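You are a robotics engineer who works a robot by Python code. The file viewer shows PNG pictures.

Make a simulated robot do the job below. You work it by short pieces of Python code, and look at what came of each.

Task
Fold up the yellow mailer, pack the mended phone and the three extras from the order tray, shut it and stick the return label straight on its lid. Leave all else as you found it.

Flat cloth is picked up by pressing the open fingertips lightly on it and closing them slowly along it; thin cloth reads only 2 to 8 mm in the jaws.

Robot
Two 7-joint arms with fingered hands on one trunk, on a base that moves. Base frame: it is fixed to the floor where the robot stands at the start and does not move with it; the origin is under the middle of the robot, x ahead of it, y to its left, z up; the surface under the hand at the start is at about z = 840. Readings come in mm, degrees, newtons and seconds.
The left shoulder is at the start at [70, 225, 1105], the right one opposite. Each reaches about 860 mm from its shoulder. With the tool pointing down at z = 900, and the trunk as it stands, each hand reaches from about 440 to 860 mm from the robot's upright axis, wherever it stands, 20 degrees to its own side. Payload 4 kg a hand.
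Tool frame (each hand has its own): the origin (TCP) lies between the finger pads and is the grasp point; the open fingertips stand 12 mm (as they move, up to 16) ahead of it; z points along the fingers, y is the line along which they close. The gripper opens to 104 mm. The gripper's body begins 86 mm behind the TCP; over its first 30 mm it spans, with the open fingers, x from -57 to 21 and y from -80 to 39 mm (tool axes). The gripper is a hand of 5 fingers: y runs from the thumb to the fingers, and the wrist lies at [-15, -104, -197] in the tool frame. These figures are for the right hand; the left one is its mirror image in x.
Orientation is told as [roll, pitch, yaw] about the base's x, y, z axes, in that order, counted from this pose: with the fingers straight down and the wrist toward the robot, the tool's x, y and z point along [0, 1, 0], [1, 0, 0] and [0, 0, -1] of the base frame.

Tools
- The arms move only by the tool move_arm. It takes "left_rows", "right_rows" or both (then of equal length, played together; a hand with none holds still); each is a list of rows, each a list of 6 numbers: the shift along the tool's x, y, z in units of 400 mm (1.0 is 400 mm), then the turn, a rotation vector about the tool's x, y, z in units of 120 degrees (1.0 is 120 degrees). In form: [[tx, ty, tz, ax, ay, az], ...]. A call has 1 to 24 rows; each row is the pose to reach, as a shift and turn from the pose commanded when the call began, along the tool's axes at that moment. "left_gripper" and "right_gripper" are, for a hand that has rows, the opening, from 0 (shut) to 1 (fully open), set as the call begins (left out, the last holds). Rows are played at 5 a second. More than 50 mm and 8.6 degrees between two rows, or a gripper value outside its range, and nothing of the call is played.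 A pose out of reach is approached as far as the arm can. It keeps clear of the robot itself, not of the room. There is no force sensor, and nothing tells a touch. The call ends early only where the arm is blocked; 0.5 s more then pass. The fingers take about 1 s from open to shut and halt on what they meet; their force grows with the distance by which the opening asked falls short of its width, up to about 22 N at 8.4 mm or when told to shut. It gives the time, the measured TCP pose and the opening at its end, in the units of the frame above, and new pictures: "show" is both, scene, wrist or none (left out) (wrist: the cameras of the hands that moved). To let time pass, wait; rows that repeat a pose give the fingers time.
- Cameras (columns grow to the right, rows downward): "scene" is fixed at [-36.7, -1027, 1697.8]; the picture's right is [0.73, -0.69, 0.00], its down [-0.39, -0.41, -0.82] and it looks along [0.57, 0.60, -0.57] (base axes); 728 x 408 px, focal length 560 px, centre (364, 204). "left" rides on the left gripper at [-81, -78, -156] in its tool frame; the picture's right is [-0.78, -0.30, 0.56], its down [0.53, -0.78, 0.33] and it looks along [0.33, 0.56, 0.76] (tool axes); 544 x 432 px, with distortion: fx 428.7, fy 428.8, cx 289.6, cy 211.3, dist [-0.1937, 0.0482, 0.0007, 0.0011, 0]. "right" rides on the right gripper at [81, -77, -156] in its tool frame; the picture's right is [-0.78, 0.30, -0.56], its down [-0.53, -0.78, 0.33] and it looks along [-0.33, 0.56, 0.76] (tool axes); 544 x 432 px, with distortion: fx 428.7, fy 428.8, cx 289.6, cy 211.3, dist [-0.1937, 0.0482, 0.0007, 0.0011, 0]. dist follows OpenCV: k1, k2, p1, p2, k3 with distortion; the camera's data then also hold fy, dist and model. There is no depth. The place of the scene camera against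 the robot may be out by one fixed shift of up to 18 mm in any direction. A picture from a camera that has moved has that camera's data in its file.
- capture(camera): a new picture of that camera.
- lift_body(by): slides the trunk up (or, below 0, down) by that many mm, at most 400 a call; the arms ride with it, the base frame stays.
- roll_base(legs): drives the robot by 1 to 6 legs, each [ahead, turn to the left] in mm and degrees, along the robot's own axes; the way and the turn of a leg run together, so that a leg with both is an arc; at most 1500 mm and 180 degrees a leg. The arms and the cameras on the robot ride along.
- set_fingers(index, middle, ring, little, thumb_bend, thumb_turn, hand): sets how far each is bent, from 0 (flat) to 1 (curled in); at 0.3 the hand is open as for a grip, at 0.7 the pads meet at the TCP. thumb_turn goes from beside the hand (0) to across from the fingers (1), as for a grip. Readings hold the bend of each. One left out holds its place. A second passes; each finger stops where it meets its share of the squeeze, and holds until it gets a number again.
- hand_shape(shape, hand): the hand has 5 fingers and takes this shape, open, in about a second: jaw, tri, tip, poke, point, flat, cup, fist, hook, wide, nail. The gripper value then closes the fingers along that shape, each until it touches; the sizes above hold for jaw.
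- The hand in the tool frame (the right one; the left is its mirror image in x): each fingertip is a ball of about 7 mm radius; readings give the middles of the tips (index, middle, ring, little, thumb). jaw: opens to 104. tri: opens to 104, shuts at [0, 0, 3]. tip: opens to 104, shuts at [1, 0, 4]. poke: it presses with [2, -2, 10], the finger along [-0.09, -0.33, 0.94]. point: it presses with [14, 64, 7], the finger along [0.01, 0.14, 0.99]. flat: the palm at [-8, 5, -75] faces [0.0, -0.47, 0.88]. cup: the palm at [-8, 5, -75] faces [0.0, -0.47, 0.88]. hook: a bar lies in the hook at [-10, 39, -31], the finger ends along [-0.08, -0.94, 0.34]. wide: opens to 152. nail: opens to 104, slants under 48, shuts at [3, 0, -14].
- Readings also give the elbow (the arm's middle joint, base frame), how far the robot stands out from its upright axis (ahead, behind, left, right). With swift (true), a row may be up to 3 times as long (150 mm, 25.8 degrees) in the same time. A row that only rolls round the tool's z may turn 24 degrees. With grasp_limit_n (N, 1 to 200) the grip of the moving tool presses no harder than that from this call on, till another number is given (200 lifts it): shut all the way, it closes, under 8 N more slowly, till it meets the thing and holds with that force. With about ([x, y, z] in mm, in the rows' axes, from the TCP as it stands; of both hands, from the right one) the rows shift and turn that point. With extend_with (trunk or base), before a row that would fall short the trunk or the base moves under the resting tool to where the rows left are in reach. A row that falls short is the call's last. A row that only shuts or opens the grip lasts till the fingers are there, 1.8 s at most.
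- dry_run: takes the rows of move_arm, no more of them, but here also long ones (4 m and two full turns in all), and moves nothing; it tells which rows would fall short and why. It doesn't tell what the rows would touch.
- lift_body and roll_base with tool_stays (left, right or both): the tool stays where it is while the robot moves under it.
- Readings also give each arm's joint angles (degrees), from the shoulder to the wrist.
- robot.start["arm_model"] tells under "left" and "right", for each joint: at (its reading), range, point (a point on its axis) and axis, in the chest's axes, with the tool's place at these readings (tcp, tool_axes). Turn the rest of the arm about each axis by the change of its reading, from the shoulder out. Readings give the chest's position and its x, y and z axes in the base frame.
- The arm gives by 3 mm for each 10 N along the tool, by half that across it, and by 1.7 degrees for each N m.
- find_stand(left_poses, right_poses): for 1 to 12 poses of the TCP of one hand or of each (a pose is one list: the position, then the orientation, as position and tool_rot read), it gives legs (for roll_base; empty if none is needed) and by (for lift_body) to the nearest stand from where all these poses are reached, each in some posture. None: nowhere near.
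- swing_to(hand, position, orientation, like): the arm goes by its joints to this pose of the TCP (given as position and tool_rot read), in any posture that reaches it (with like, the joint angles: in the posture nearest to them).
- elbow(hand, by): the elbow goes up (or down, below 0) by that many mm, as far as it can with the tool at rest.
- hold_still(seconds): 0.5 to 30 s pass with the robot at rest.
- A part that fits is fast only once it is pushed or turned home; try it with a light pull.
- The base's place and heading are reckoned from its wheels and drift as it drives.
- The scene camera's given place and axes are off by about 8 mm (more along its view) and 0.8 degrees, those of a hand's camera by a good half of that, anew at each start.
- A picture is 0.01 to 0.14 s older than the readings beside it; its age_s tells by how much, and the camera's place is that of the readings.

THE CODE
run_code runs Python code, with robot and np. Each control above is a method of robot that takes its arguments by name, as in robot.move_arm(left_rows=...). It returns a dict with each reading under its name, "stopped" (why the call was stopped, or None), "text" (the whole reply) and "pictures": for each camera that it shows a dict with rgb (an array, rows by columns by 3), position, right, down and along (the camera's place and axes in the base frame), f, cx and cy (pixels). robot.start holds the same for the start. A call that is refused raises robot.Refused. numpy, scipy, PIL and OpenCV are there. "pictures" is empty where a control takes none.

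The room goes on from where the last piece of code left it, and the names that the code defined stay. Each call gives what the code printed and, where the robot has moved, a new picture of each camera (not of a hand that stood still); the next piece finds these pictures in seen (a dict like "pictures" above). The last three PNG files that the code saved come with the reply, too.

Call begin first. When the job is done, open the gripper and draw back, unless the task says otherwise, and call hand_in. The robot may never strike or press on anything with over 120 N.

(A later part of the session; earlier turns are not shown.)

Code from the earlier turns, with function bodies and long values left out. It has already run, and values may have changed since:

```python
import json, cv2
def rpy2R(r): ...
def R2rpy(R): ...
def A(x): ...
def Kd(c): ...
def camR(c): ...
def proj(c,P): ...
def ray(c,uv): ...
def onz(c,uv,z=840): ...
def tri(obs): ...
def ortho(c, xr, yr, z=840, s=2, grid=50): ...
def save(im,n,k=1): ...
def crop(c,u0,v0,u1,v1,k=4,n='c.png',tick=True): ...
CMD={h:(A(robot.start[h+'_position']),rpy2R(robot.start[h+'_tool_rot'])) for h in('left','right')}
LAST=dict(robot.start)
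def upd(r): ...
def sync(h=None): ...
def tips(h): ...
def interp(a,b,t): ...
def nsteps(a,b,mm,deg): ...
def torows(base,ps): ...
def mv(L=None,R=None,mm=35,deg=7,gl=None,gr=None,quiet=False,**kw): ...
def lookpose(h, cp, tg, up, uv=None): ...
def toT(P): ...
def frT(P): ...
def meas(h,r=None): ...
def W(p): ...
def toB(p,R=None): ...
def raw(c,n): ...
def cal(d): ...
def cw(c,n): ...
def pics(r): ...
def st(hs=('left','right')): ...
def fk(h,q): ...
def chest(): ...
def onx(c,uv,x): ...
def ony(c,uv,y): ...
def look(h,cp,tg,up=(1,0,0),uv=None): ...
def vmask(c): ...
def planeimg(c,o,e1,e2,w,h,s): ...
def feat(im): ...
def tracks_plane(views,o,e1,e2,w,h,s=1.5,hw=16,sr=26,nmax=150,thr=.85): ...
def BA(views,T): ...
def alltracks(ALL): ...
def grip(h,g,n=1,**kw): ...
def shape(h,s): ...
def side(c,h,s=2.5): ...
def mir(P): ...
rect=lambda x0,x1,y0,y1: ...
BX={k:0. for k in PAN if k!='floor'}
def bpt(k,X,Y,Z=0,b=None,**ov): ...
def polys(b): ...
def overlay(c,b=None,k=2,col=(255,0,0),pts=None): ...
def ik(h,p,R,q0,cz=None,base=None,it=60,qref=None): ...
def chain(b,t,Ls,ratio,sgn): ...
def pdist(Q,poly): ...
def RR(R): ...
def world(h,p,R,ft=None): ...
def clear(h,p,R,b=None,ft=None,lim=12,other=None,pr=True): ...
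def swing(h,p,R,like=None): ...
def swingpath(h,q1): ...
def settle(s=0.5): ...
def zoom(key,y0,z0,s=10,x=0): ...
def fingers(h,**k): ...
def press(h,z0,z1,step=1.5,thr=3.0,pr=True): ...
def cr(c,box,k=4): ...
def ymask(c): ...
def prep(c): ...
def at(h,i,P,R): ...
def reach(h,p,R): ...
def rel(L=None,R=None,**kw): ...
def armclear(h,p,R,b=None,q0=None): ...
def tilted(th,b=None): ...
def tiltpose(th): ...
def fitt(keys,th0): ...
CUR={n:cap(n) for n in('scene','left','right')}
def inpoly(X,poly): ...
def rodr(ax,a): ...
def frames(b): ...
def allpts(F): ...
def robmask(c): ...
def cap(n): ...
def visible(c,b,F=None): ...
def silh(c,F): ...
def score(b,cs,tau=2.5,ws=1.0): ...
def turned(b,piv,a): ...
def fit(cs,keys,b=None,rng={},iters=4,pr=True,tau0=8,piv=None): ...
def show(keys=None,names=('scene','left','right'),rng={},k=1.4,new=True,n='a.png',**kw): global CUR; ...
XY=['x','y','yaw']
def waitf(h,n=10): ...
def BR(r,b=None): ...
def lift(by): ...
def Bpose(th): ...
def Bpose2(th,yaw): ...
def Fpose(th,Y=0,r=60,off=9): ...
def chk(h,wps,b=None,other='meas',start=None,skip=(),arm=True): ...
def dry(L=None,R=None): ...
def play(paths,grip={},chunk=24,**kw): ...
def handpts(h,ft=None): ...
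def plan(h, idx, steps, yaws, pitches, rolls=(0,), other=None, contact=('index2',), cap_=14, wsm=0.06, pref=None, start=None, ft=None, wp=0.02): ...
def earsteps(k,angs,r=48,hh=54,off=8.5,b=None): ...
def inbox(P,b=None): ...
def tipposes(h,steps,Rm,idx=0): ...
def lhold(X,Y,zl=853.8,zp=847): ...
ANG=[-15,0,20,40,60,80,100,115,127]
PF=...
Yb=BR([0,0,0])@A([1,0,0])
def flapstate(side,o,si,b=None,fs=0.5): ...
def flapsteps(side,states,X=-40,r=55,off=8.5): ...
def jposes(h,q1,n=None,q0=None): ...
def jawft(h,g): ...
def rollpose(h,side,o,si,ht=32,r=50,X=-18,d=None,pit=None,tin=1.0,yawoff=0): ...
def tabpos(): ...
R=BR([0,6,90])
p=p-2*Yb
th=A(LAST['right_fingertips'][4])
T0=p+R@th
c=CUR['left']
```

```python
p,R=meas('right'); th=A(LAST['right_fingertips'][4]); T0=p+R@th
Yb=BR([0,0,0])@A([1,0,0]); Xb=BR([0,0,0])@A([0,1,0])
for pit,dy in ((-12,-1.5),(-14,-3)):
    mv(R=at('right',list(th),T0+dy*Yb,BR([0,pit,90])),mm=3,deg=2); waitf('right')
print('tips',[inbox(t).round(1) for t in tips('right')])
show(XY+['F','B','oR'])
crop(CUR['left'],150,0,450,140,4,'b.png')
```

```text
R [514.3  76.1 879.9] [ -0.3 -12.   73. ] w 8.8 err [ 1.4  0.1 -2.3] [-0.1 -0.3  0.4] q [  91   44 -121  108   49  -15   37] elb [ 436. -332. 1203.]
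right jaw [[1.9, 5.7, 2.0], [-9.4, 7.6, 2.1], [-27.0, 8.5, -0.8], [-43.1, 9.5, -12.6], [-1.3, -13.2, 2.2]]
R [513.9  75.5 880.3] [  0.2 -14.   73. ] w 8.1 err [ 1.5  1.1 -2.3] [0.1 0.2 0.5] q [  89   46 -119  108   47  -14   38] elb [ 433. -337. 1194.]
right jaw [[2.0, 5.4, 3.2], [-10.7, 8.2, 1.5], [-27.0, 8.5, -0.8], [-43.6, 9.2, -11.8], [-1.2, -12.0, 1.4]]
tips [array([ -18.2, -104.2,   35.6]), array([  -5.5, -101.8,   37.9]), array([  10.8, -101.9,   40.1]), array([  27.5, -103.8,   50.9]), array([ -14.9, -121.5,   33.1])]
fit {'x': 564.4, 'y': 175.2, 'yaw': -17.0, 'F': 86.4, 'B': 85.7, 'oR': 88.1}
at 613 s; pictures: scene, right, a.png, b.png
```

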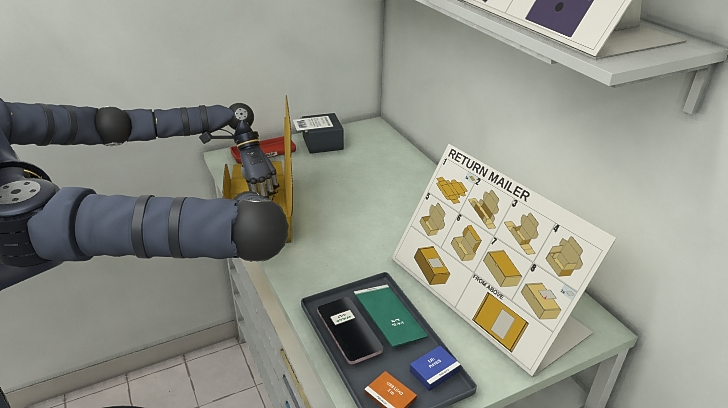

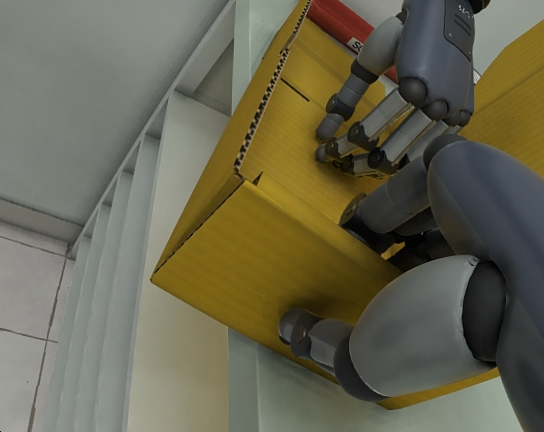

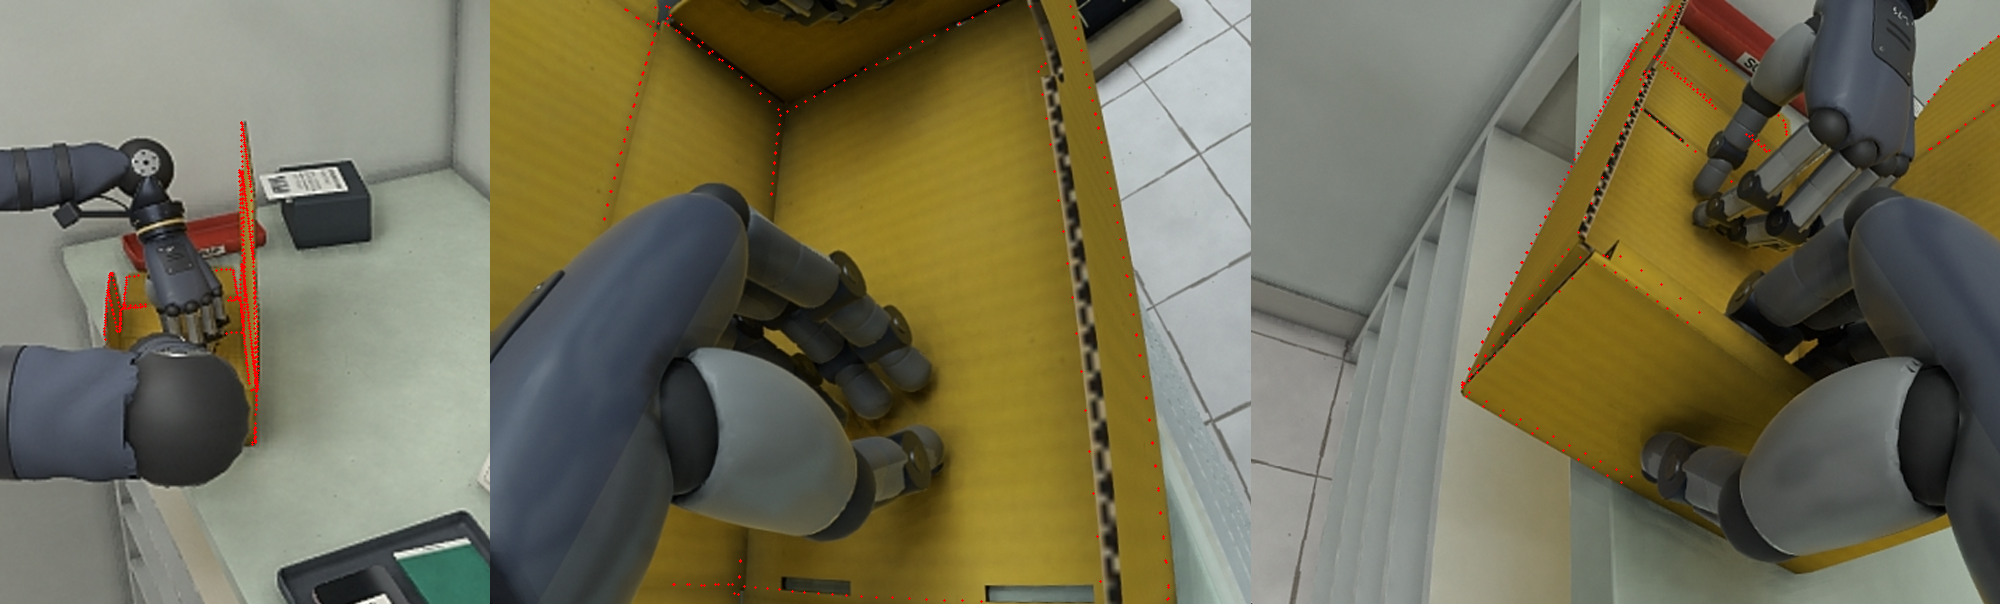

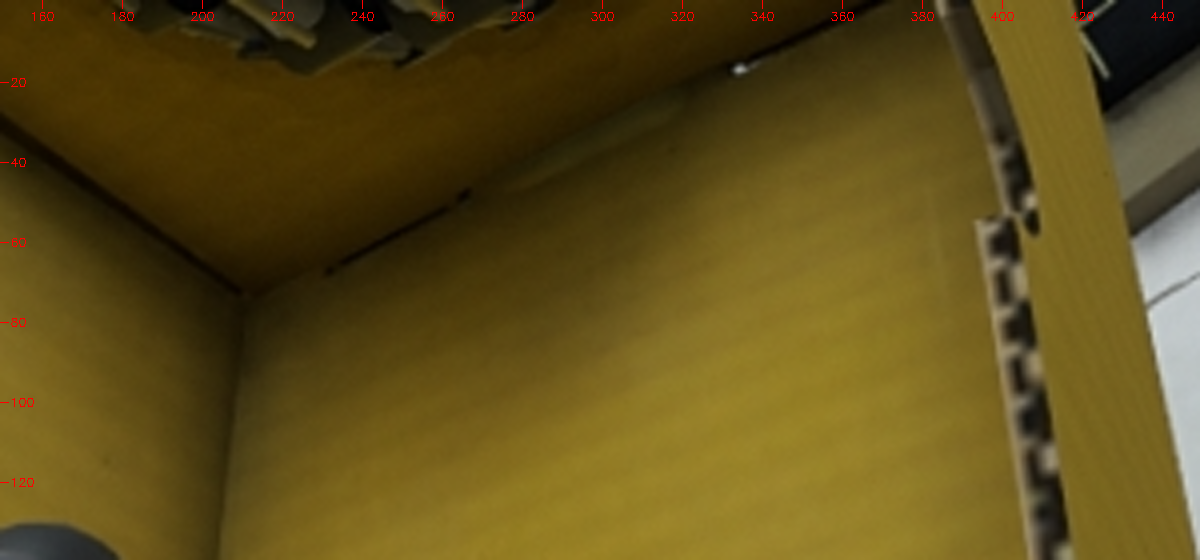

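```python
p,R=meas('right'); th=A(LAST['right_fingertips'][4]); T0=p+R@th
for pit,dy in ((-10,0),(-6,0),(-2,0)):
    mv(R=at('right',list(th),T0+dy*Yb-A([0,0,.7]),BR([0,pit,90])),mm=3,deg=2); waitf('right')
print('tips',[inbox(t).round(1) for t in tips('right')])
c1=cap('left')
grip('right',0.16); waitf('right'); grip('right',0.3); waitf('right')
show(XY+['F','B','oR'])
save(np.vstack([cv2.resize(c['rgb'][0:110,150:450],None,fx=4,fy=4,interpolation=cv2.INTER_CUBIC) for c in (c1,CUR['left'])]),'b.png')
```

```text
R [513.9  76.3 881.4] [ -0.2 -10.2  73.5] w 8.8 err [-0.   0.5  2.5] [ 0.1 -0.2  0.5] q [  95   42 -125  107   54  -14   36] elb [ 438. -320. 1214.]
right jaw [[5.5, 7.8, 2.7], [-10.9, 7.2, 1.4], [-26.8, 8.9, -1.5], [-42.0, 9.5, -12.6], [0.8, -12.0, 2.3]]
R [515.3  74.9 880.2] [ 0.  -6.4 73.5] w 8.7 err [ 1.3 -1.1  2.1] [ 0.4 -0.1  0.5] q [  99   38 -130  106   60  -14   34] elb [ 443. -298. 1240.]
right jaw [[5.2, 6.4, 3.2], [-10.9, 7.2, 1.4], [-26.8, 8.9, -1.5], [-41.5, 8.3, -13.4], [-0.5, -11.9, 2.1]]
R [516.   76.  878.7] [ 0.1 -2.2 73.5] w 8.5 err [ 2.  -0.2  1.4] [0.2 0.  0.5] q [ 103   34 -132  105   71  -16   28] elb [ 449. -280. 1255.]
right jaw [[5.9, 5.6, 3.9], [-10.9, 7.2, 1.4], [-26.8, 8.9, -1.5], [-42.6, 7.0, -12.3], [-0.5, -11.9, 2.1]]
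tips [array([ -23. , -103.3,   32.2]), array([  -6.2, -101.7,   34.8]), array([   9.6, -100. ,   37.8]), array([  25.4, -102.1,   48.5]), array([ -16.5, -120.8,   33.3])]
right jaw [[5.6, 15.2, 3.1], [-10.9, 14.5, 3.6], [-27.0, 15.5, 0.0], [-42.4, 17.1, -13.1], [-0.3, -16.1, 3.1]]
right jaw [[6.1, 23.1, 4.1], [-10.4, 22.5, 4.2], [-27.1, 22.6, -0.1], [-43.7, 23.9, -13.4], [0.0, -23.7, 2.7]]
fit {'x': 562.1, 'y': 173.4, 'yaw': -17.0, 'F': 87.6, 'B': 85.1, 'oR': 89.8}
at 626 s; pictures: scene, right, a.png, b.png
```

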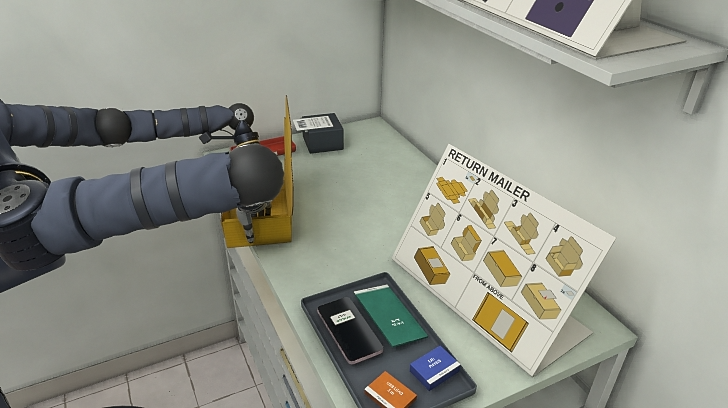

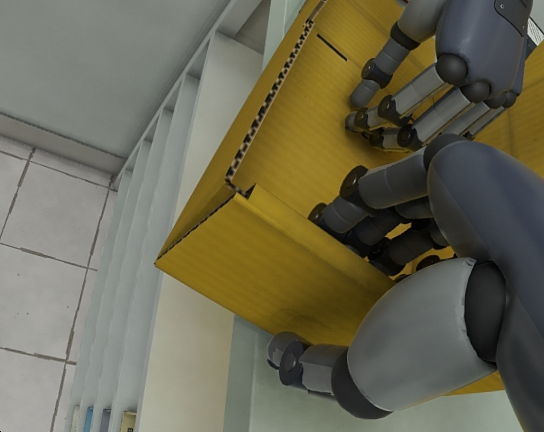

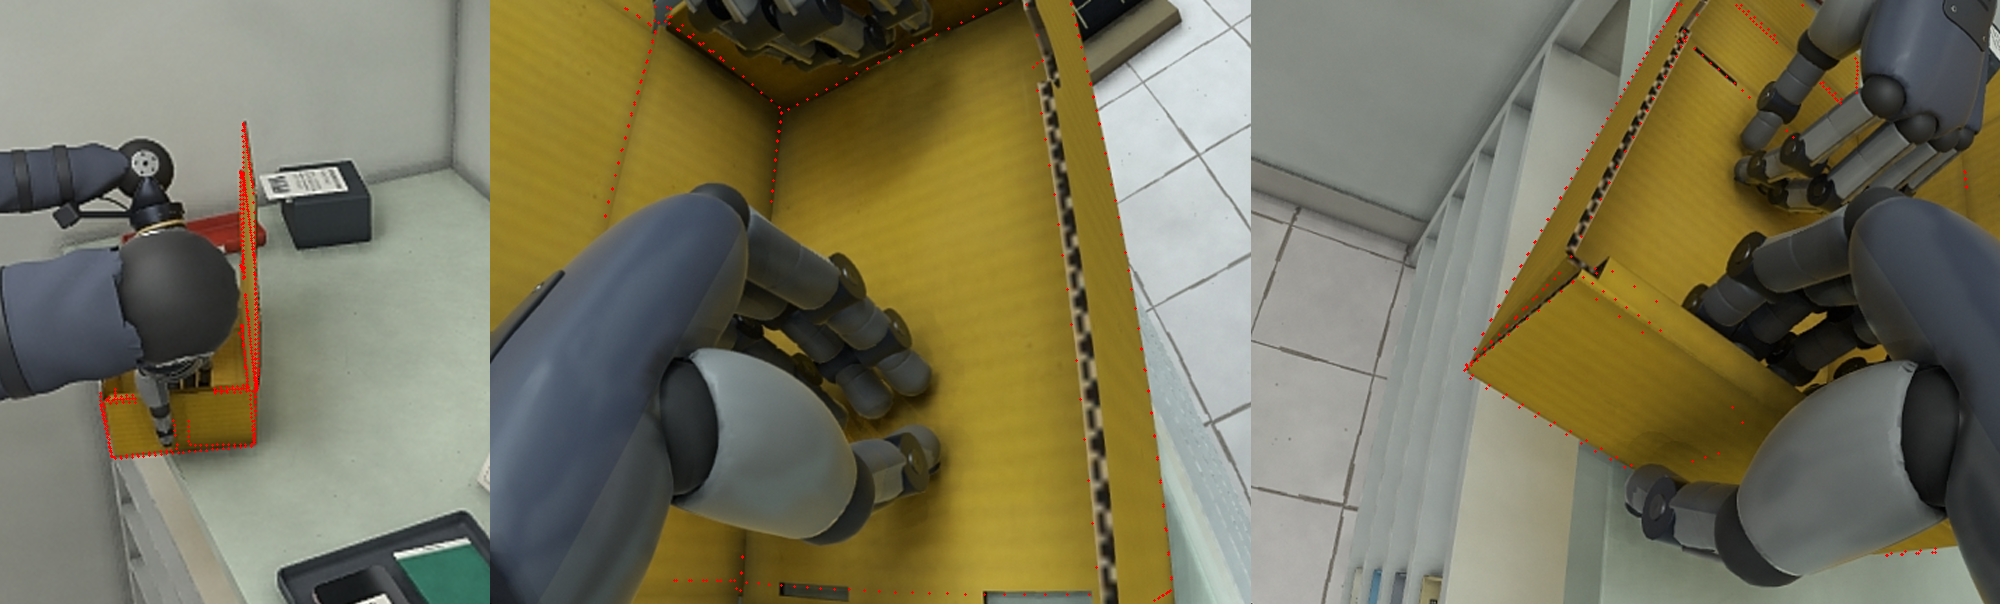

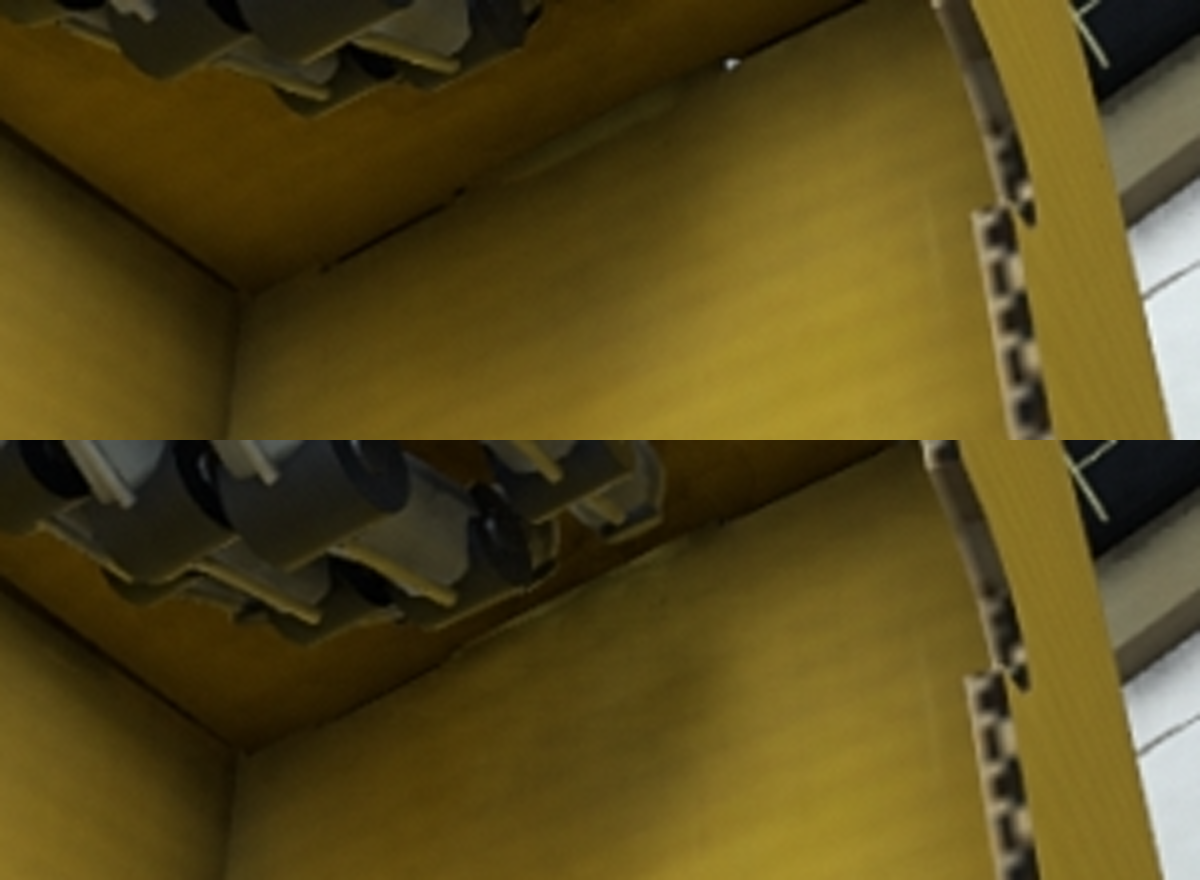

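```python
BX.update(sR=90,iR=90,oR=90,eFR=90,eBR=90)
print('tips',[inbox(t).round(1) for t in tips('right')])
p,R=meas('right'); q=inbox(p)[0] if np.ndim(inbox(p))==2 else inbox(p); print(q)
mv(R=(bpt('floor',q[0],-112.5,q[2]),BR([0,-3,90])),mm=3); settle()
grip('right',0.0); waitf('right')
pl=CMD['left'][0].copy()
w=[(A([pl[0],pl[1],862]),None),(A([pl[0]-10,pl[1],975]),None),(A([470,330,1030]),rpy2R([0,0,-50]))]
chk('left',w); print(dry(L=w))
mv(L=w,mm=25); settle()
show(XY+['F','B'])
def boxpath(h,x,y,yaw,n=6,dz=0):
    R0,t0=frames(BX)['floor']; p,R=CMD[h]; out=[]
    for i in range(1,n+1):
        s=i/n; b=dict(BX,x=BX['x']+(x-BX['x'])*s,y=BX['y']+(y-BX['y'])*s,yaw=BX['yaw']+(yaw-BX['yaw'])*s)
        R1,t1=frames(b)['floor']; out.append((t1+R1@R0.T@(p-t0)+A([0,0,dz if i<n else 0]),R1@R0.T@R))
    return out
```

```text
tips [array([-22.5, -82.4,  31.2]), array([ -6. , -82.9,  31.1]), array([ 10.7, -82.8,  35.4]), array([ 27.3, -81.9,  48.8]), array([ -16.1, -129.2,   30.8])]
[ -16.3 -105.6   34.4]
R [516.1  71.7 877.8] [-0.2 -3.1 73.4] w 31.8 err [2.4 1.2 0.4] [ 0.  -0.2  0.4] q [  98   38 -127  106   68  -19   26] elb [ 447. -300. 1235.]
right jaw [[6.5, 10.2, 3.4], [-10.2, 11.1, 3.3], [-27.8, 10.9, 0.1], [-42.4, 11.4, -13.4], [-0.1, -8.4, 2.1]]
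chk l floor/index2:6@[579 234 862] | table/index2:9@[579 234 862] ikerr 0 elbv 518 q [ 64  46 -49  97  89 -79 -25]
dry: every row is in reach
True
L [ 471.5  329.8 1029. ] [  0.2  -0.1 -49.7] w 7.5 err [ 1.5 -0.2 -1. ] [ 0.1 -0.2  0.3] q [ 63  46 -48  98  89 -80 -24] elb [ 143.  523. 1109.]
R [516.   73.1 877.3] [-0.2 -3.1 73.4] w 5.1 err [ 2.3  2.5 -0.1] [ 0.  -0.2  0.4] q [  99   38 -127  106   69  -19   26] elb [ 446. -298. 1233.]
Traceback (most recent call last):
  File "code101", line 9, in <module>
    mv(L=w,mm=25); settle()
    ~~^^^^^^^^^^^
  File "code3", line 59, in mv
    r=play(paths,g,**kw)
  File "code61", line 26, in play
    if 'left' in paths and e1>ELB and e1>e0+1: st(); raise RuntimeError('left elbow near wall')
                                                     ^^^^^^^^^^^^^^^^^^^^^^^^^^^^^^^^^^^^^^^^^^
RuntimeError: left elbow near wall
at 633 s; pictures: scene, right, left
```

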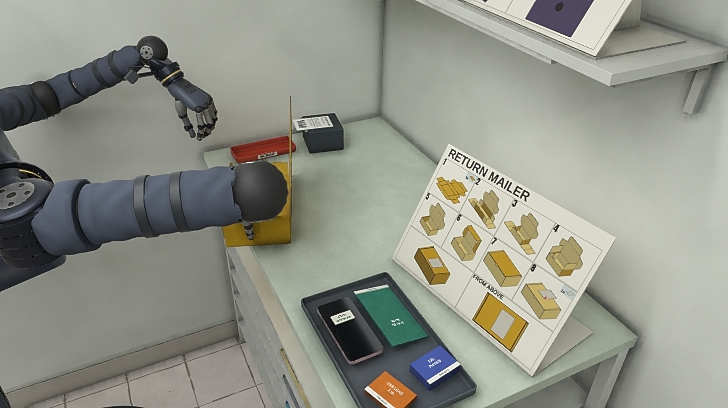

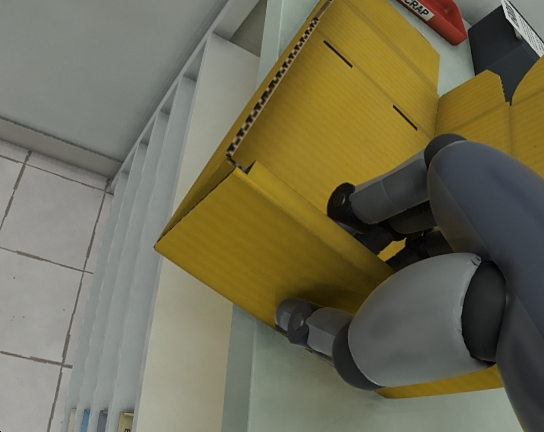

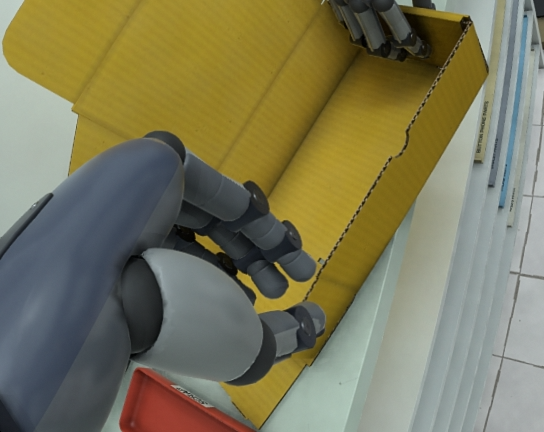

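```python
r=robot.elbow(hand='left',by=-100); upd(r); st(['left'])
show(XY+['F','B'])
def boxpath(h,x,y,yaw,n=6,dz=0):
    R0,t0=frames(BX)['floor']; p,R=CMD[h]; out=[]
    for i in range(1,n+1):
        s=i/n; b=dict(BX,x=BX['x']+(x-BX['x'])*s,y=BX['y']+(y-BX['y'])*s,yaw=BX['yaw']+(yaw-BX['yaw'])*s)
        R1,t1=frames(b)['floor']; out.append((t1+R1@R0.T@(p-t0)+A([0,0,dz if i<n else 0]),R1@R0.T@R))
    return out
w=boxpath('right',615,110,8,dz=1); print(w[-1][0],R2rpy(w[-1][1])); print(dry(R=w))
q=LAST['right_joint angles']
for p,R in w: q,e,el=ik('right',p,R,q); print(q.round(),round(e),el.round())
```

```text
L [ 470.7  331.4 1029.1] [  0.1  -0.1 -49.8] w 7.5 err [ 0.7  1.4 -0.9] [-0.  -0.1  0.2] q [  47   25  -14   98   67 -105  -30] elb [ 181.  435. 1018.]
fit {'x': 566.7, 'y': 174.4, 'yaw': -19.5, 'F': 86.5, 'B': 85.7}
[615.9  -6.6 877.4] [ -0.   -3.  100.5]
dry: every row is in reach
True
[ 104.   37. -135.  103.   97.  -12.   -3.] 0 [ 444. -294. 1259.]
[  96.   42. -124.   98.  111.  -22.  -28.] 0 [ 438. -321. 1224.]
[  91.   45. -116.   92.  119.  -30.  -43.] 0 [ 434. -331. 1202.]
[  87.   45. -110.   86.  124.  -38.  -55.] 0 [ 433. -333. 1188.]
[  85.   44. -106.   79.  128.  -45.  -65.] 0 [ 434. -328. 1178.]
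[  83.   42. -104.   72.  131.  -52.  -74.] 0 [ 437. -318. 1170.]
at 634 s; pictures: scene, a.png
```

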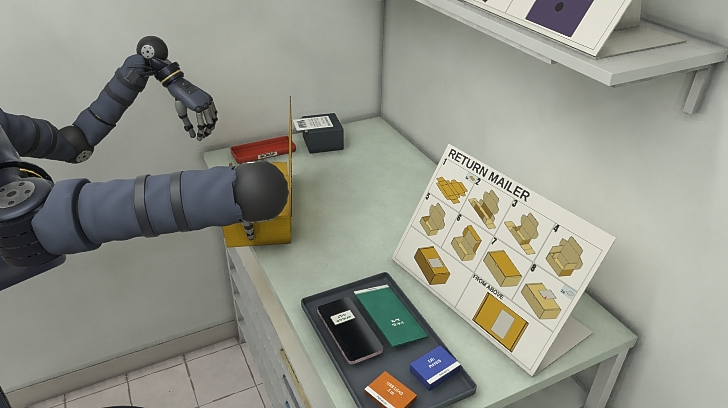

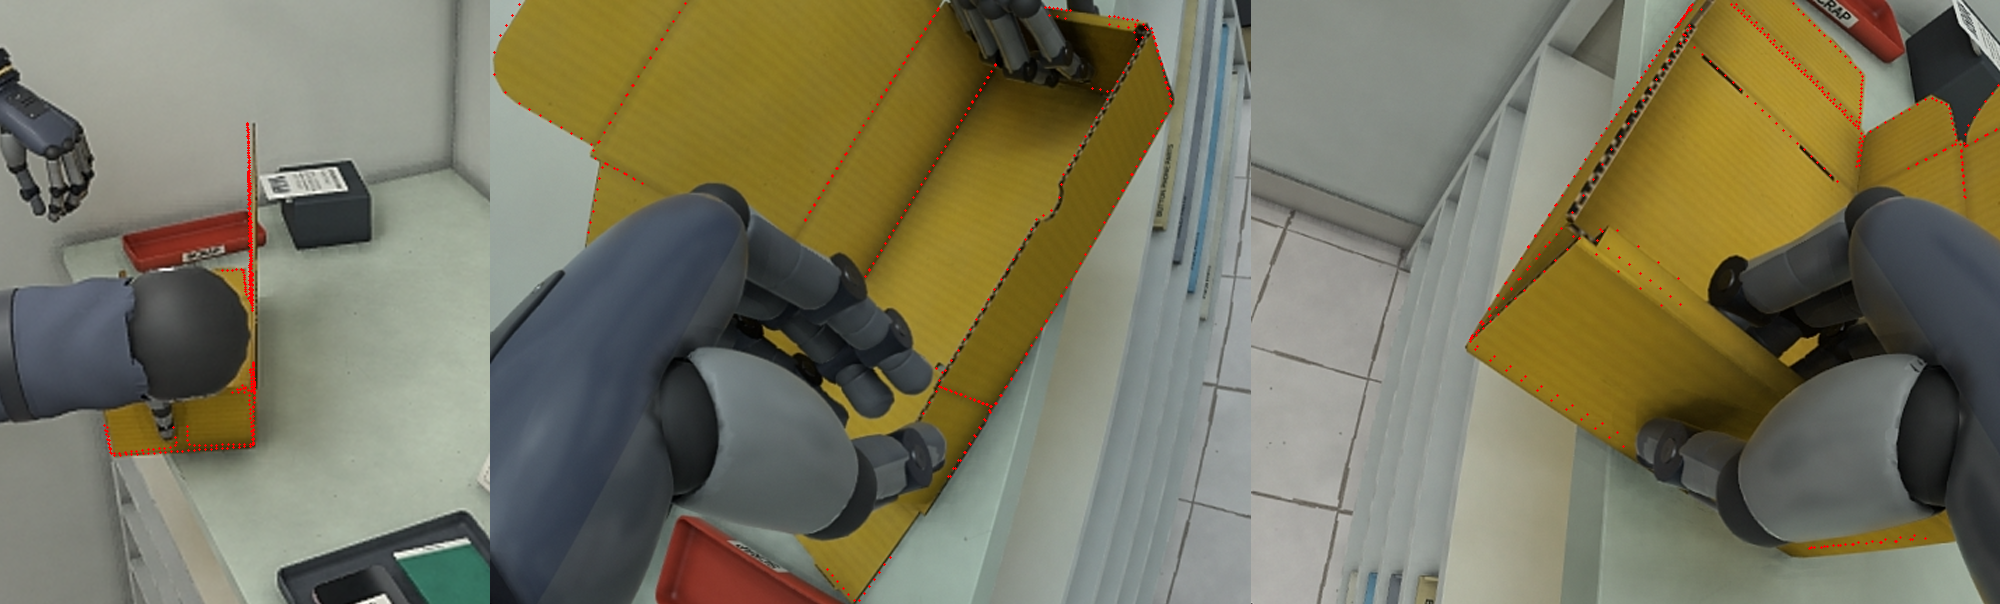

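```python
w=boxpath('right',615,110,8,dz=0)
mv(R=w,mm=8,deg=3); settle()
BX.update(x=615,y=110,yaw=8)
show(XY+['F','B'],rng={'x':25,'y':25,'yaw':10})
```

```text
R [617.5  -5.9 876.6] [ -0.3  -3.  100.9] w 4.6 err [ 1.6  0.7 -0.8] [ 0.1 -0.3  0.4] q [ 80  42 -99  71 128 -54 -73] elb [ 434. -318. 1158.]
Traceback (most recent call last):
  File "code103", line 4, in <module>
    show(XY+['F','B'],rng={'x':25,'y':25,'yaw':10})
    ~~~~^^^^^^^^^^^^^^^^^^^^^^^^^^^^^^^^^^^^^^^^^^^
  File "code46", line 72, in show
    if keys: BX.update(fit(list(CUR.values()),keys,rng=rng,**kw))
                       ~~~^^^^^^^^^^^^^^^^^^^^^^^^^^^^^^^^^^^^^^
  File "code46", line 55, in fit
    for k,(lo,hi) in rng.items():
          ^^^^^^^
TypeError: cannot unpack non-iterable int object
at 640 s; pictures: scene, right
```

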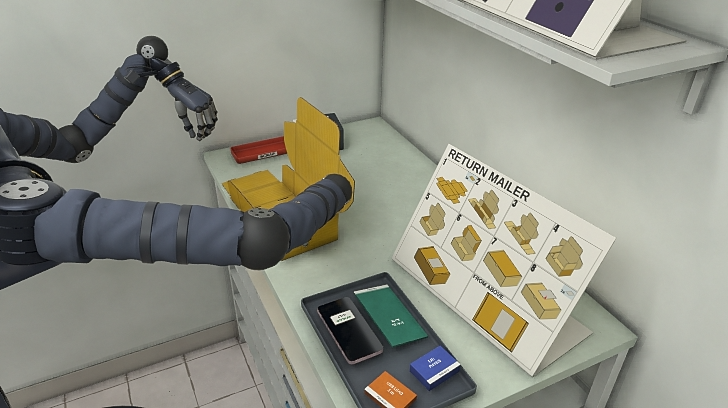

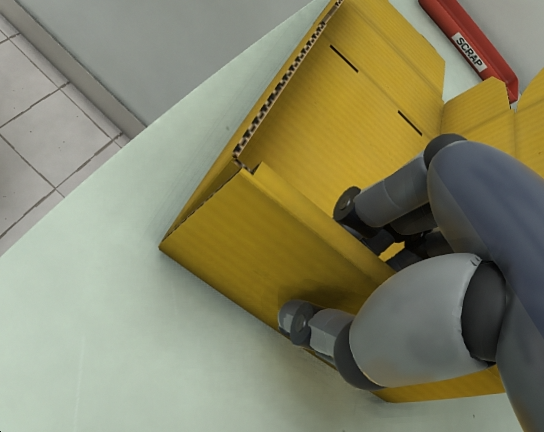

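```python
grip('right',0.3); waitf('right')
p=CMD['right'][0].copy()
w=[(p+A([0,0,60]),None),(p+A([-40,-10,100]),rpy2R([0,-5,70])),(A([520,20,990]),rpy2R([0,0,25]))]
chk('right',w); print(dry(R=w))
mv(R=w,mm=25); settle()
show(XY+['F','B'],rng={'x':(595,635),'y':(90,130),'yaw':(-2,14)})
```

```text
right jaw [[6.0, 22.3, 3.3], [-10.7, 22.2, 3.6], [-27.0, 23.0, 0.3], [-43.4, 25.6, -12.0], [0.2, -23.7, 3.8]]
chk r iR/index2:8@[616  -7 892] | sR/index2:8@[616  -7 922] | eFR/index2:14@[616  -7 892] | oR/thumb2:14@[616  -7 922] ikerr 0 elbv -323 q [ 107   45 -114  124   55  -63   82]
dry: every row is in reach
True
R [521.7  19.2 989.7] [ 0.2 -0.2 25.1] w 32.0 err [ 1.7 -0.8 -0.3] [ 0.3 -0.1  0.1] q [ 108   45 -115  124   55  -62   82] elb [ 422. -338. 1276.]
fit {'x': 619.1, 'y': 110.1, 'yaw': 6.3, 'F': 87.6, 'B': 84.8}
at 646 s; pictures: scene, right, a.png
```

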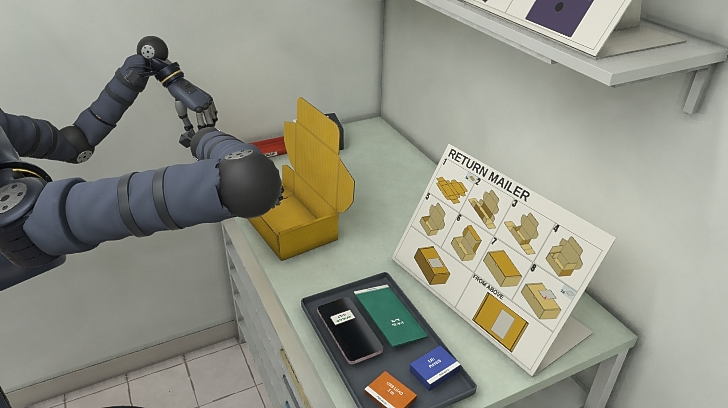

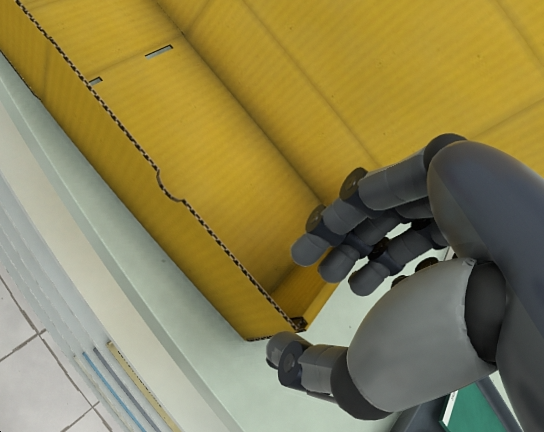

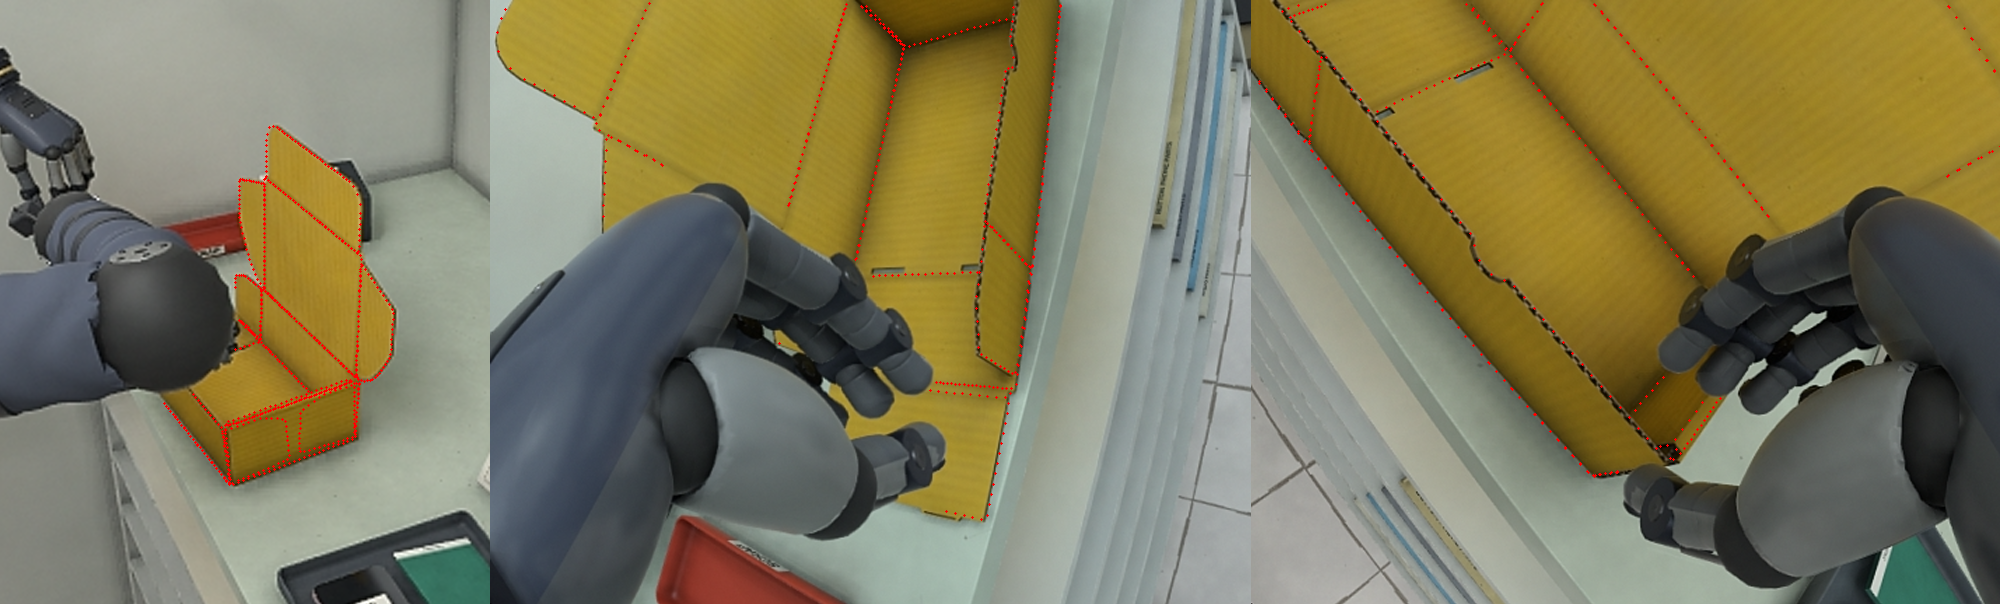

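```python
r=robot.elbow(hand='right',by=-160); upd(r); st(['right'])
Xb=BR([0,0,0])@A([0,1,0]); Yb=BR([0,0,0])@A([1,0,0])
g0=bpt('F',-77-42,-50); Rg=BR([0,-8,0])
w=[(g0+A([0,0,65]),Rg),(g0,Rg)]
chk('right',w); print(dry(R=w))
mv(R=w,mm=20); settle()
shape('left','point'); waitf('left')
show(XY+['F','B'])
print([inbox(t).round(1) for t in tips('right')])
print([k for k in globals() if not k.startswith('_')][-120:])
```

```text
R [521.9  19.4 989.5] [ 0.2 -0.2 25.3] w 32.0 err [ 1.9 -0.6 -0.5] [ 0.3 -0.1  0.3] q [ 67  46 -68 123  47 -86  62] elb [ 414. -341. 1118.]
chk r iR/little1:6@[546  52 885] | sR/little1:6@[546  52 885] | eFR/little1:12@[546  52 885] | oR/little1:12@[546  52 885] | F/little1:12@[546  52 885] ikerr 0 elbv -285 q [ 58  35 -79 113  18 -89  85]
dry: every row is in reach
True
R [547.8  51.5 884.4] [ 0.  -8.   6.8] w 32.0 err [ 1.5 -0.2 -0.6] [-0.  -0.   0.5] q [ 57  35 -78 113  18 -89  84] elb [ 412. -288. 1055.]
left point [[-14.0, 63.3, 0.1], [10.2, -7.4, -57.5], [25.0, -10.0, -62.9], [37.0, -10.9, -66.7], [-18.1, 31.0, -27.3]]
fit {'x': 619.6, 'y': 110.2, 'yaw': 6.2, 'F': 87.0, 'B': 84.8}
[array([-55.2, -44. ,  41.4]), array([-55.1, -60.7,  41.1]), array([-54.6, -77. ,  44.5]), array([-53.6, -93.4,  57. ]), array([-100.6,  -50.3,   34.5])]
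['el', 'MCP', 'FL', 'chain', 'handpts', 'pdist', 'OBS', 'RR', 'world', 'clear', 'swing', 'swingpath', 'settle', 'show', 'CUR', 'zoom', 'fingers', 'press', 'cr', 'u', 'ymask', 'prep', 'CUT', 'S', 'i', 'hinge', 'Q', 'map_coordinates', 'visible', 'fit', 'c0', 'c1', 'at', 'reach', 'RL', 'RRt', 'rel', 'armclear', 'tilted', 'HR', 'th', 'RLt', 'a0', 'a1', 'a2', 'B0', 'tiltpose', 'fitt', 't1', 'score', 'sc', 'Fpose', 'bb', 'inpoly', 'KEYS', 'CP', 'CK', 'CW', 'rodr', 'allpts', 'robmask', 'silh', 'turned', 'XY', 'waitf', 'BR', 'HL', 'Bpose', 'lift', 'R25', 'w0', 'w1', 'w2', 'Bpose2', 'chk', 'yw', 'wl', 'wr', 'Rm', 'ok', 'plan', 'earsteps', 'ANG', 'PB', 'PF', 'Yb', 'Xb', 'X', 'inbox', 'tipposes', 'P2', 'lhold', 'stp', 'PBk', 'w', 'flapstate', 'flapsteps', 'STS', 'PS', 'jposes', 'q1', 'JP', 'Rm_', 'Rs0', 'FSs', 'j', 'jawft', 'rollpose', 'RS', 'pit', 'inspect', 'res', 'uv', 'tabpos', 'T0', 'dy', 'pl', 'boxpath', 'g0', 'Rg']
at 653 s; pictures: scene, right, left, a.png
```

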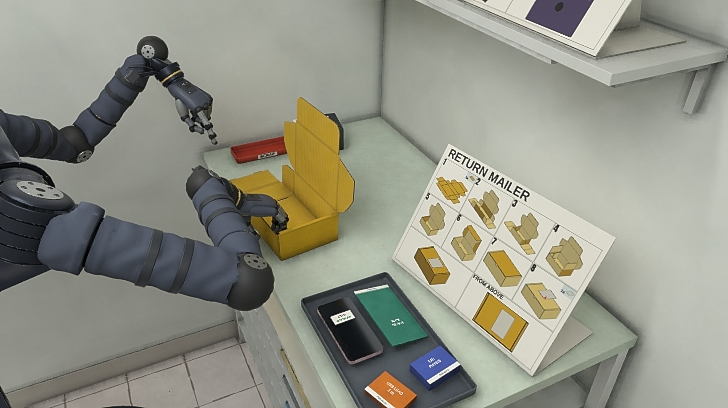

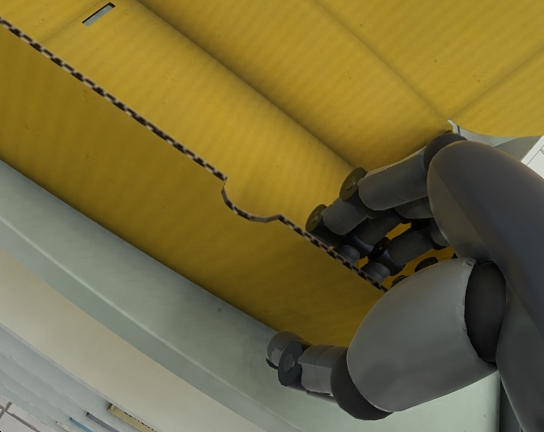

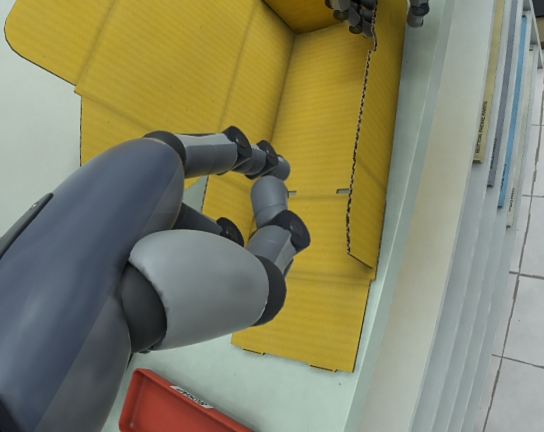

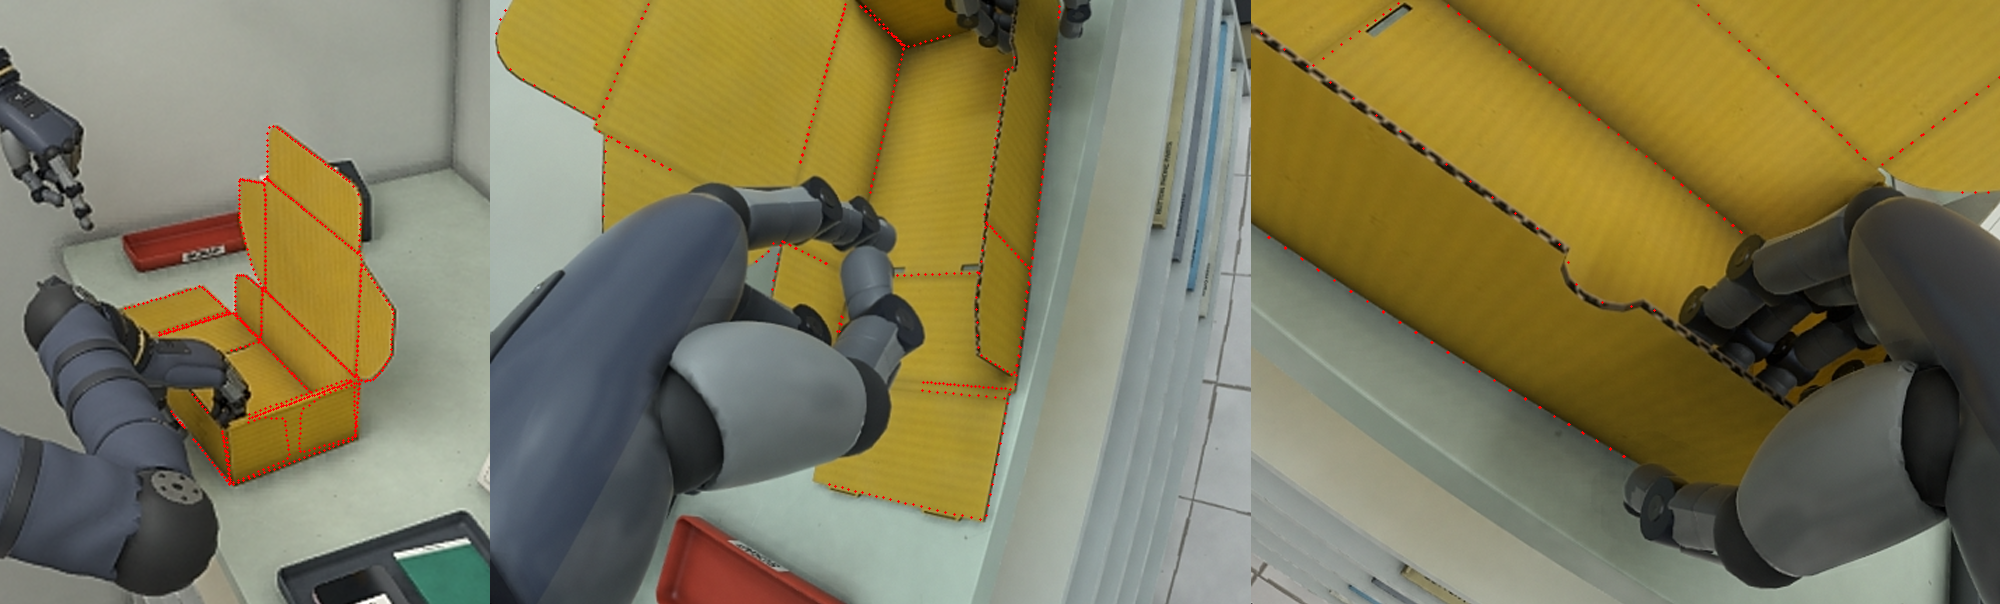

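```python
Bnow=dict(BX)
def bori(R): 
    return np.round(R2rpy(rodr((0,0,1),-np.radians(BX['yaw']))@R))
print('right plans used:',[bori(p[1]) for p in PF][:3],ANG)
def trial(x,y,yaw):
    global BX
    w=boxpath('right',x,y,yaw); BX.update(x=x,y=y,yaw=yaw); oth=w[-1]
    print('R end',oth[0].round(), ik('right',*oth,LAST['right_joint angles']))
    print('front ear'); a=plan('left',0,earsteps('eFL',ANG,r=55,hh=17),range(-120,21,10),range(-60,21,10),(-30,-15,0,15,30),other=oth,pref=(0,-25,-50))
    print('back ear'); BX['eFL']=90; b=plan('left',0,earsteps('eBL',ANG,r=55,hh=17),range(-140,-19,10),range(-70,11,10),(-30,-15,0,15,30),other=oth,pref=(0,-30,-70))
    BX.update(Bnow); return a,b
_=trial(640,70,35)
```

```text
right plans used: [array([-15., -35.,  26.]), array([-15., -35.,  26.]), array([-15., -35.,  26.])] [-15, 0, 20, 40, 60, 80, 100, 115, 127]
R end [604. -17. 885.] (array([ 62.3,  54.5, -80.5, 108. ,  37.6, -48.3,  50.2]), np.float64(0.008316227360376223), array([ 384.6, -386.3, 1113.4]))
front ear
0 (0, -40, -20) [412 150 818]  |q [-32 -23 -18 112 -55 -10  27] e 0 [-97  65 941]
1 (0, -40, -20) [421 161 819] eFL/index2:0 oL/index2:11 |q [-29 -20 -18 112 -53 -13  28] e 1 [-89  82 929]
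2 (0, -40, -20) [437 172 820] eFL/index2:0 oL/index2:9 |q [-25 -18 -18 111 -50 -16  28] e 0 [-75  99 916]
3 (-15, -30, -20) [451 175 827] eFL/index2:0 oL/index2:10 iL/ring0:12 table/index2:13 |q [-11   2 -24 115 -16 -37  28] e 0 [-46 227 880]
4 (-15, -20, -20) [466 171 837] eFL/index2:0 oL/index2:11 table/index2:14 |q [ -3   1 -25 116 -10 -55  27] e 0 [  1 234 876]
5 (-30, -10, -20) [481 161 845] eFL/index2:0 oL/index2:11 |q [  4   3 -20 112  13 -60  27] e 0 [ 35 258 879]
6 (-30, -10, -30) [494 158 845] eFL/index2:0 floor/index2:12 oL/index2:12 |q [ 10   8 -22 106  27 -60  20] e 0 [ 62 294 887]
7 (-30, -10, -40) [503 155 845] eFL/index2:0 floor/index2:11 |q [ 16  12 -24 100  41 -60  10] e 0 [ 87 323 900]
8 (-30, -10, -40) [505 144 845] eFL/index2:0 F/thumb1:11 floor/index2:11 table/index2:14 |q [ 16  10 -25 100  39 -60  11] e 0 [ 91 316 899]
back ear
0 (-30, -10, -60) [577 301 840] table/index2:9 eBL/thumb2:11 |q [ 43  11  -8  51  66 -77 -39] e 0 [210 361 984]
1 (-30, -10, -60) [563 296 841] eBL/index2:0 table/index2:11 oL/index2:11 |q [ 40  11  -8  57  66 -78 -37] e 0 [195 361 971]
2 (-30, -10, -60) [548 285 843] eBL/index2:0 oL/index2:10 table/index2:12 |q [ 36  12  -8  64  66 -79 -33] e 0 [178 358 956]
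3 (-30, -10, -60) [537 269 845] eBL/index2:0 oL/index2:11 table/index2:14 |q [ 33  12  -9  70  65 -79 -30] e 0 [166 352 946]
4 (-30, -10, -50) [527 241 846] eBL/index2:0 oL/index2:13 |q [ 24  10  -9  84  57 -72 -16] e 0 [130 333 919]
5 (-30, -10, -50) [529 222 847] eBL/index2:0 oL/index2:13 |q [ 24   9 -11  85  55 -71 -15] e 0 [132 324 916]
6 (-15, -20, -50) [541 205 840] eBL/index2:0 floor/index2:14 oL/index2:14 |q [ 17   7 -15  94  41 -58 -18] e 0 [101 301 899]
7 (-15, -20, -50) [551 195 840] eBL/index2:0 eFL/thumb2:11 floor/index2:13 |q [ 18   5 -16  92  40 -57 -17] e 1 [111 295 901]
8 (-15, -20, -60) [566 197 839] eBL/index2:0 floor/index2:13 eFL/thumb2:13 |q [ 26   8 -18  82  54 -59 -29] e 0 [142 319 920]
at 653 s; pictures: none, as the robot has not moved
```

```python
print(BX['x'],BX['y'],BX['yaw'],BX['eFL'])
p,R=CMD['right']; mv(R=(p-1.2*Xb,R),quiet=True)
grip('right',0.0); waitf('right')
w=boxpath('right',640,70,35); print(dry(R=w))
mv(R=w,mm=8,deg=3); settle()
BX.update(x=640,y=70,yaw=35)
show(XY+['F','B'],rng={'x':(620,660),'y':(50,90),'yaw':(25,40)})
```

```text
619.5622257568751 110.21122858507458 6.242786184567794 0.0
right jaw [[7.2, 5.9, 3.6], [-11.2, 5.0, 3.2], [-28.4, 3.0, 0.3], [-42.4, 2.6, -12.8], [0.1, -6.6, 1.7]]
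dry: every row is in reach
True
R [604.9 -17.  884. ] [ 0.1 -8.4 35.3] w 0.0 err [ 2.   0.2 -1. ] [ 0.3 -0.3  0.3] q [ 62  55 -80 108  37 -48  50] elb [ 386. -388. 1111.]
fit {'x': 657.1, 'y': 61.4, 'yaw': 23.1, 'F': 85.2, 'B': 85.1}
at 661 s; pictures: scene, right, a.png
```

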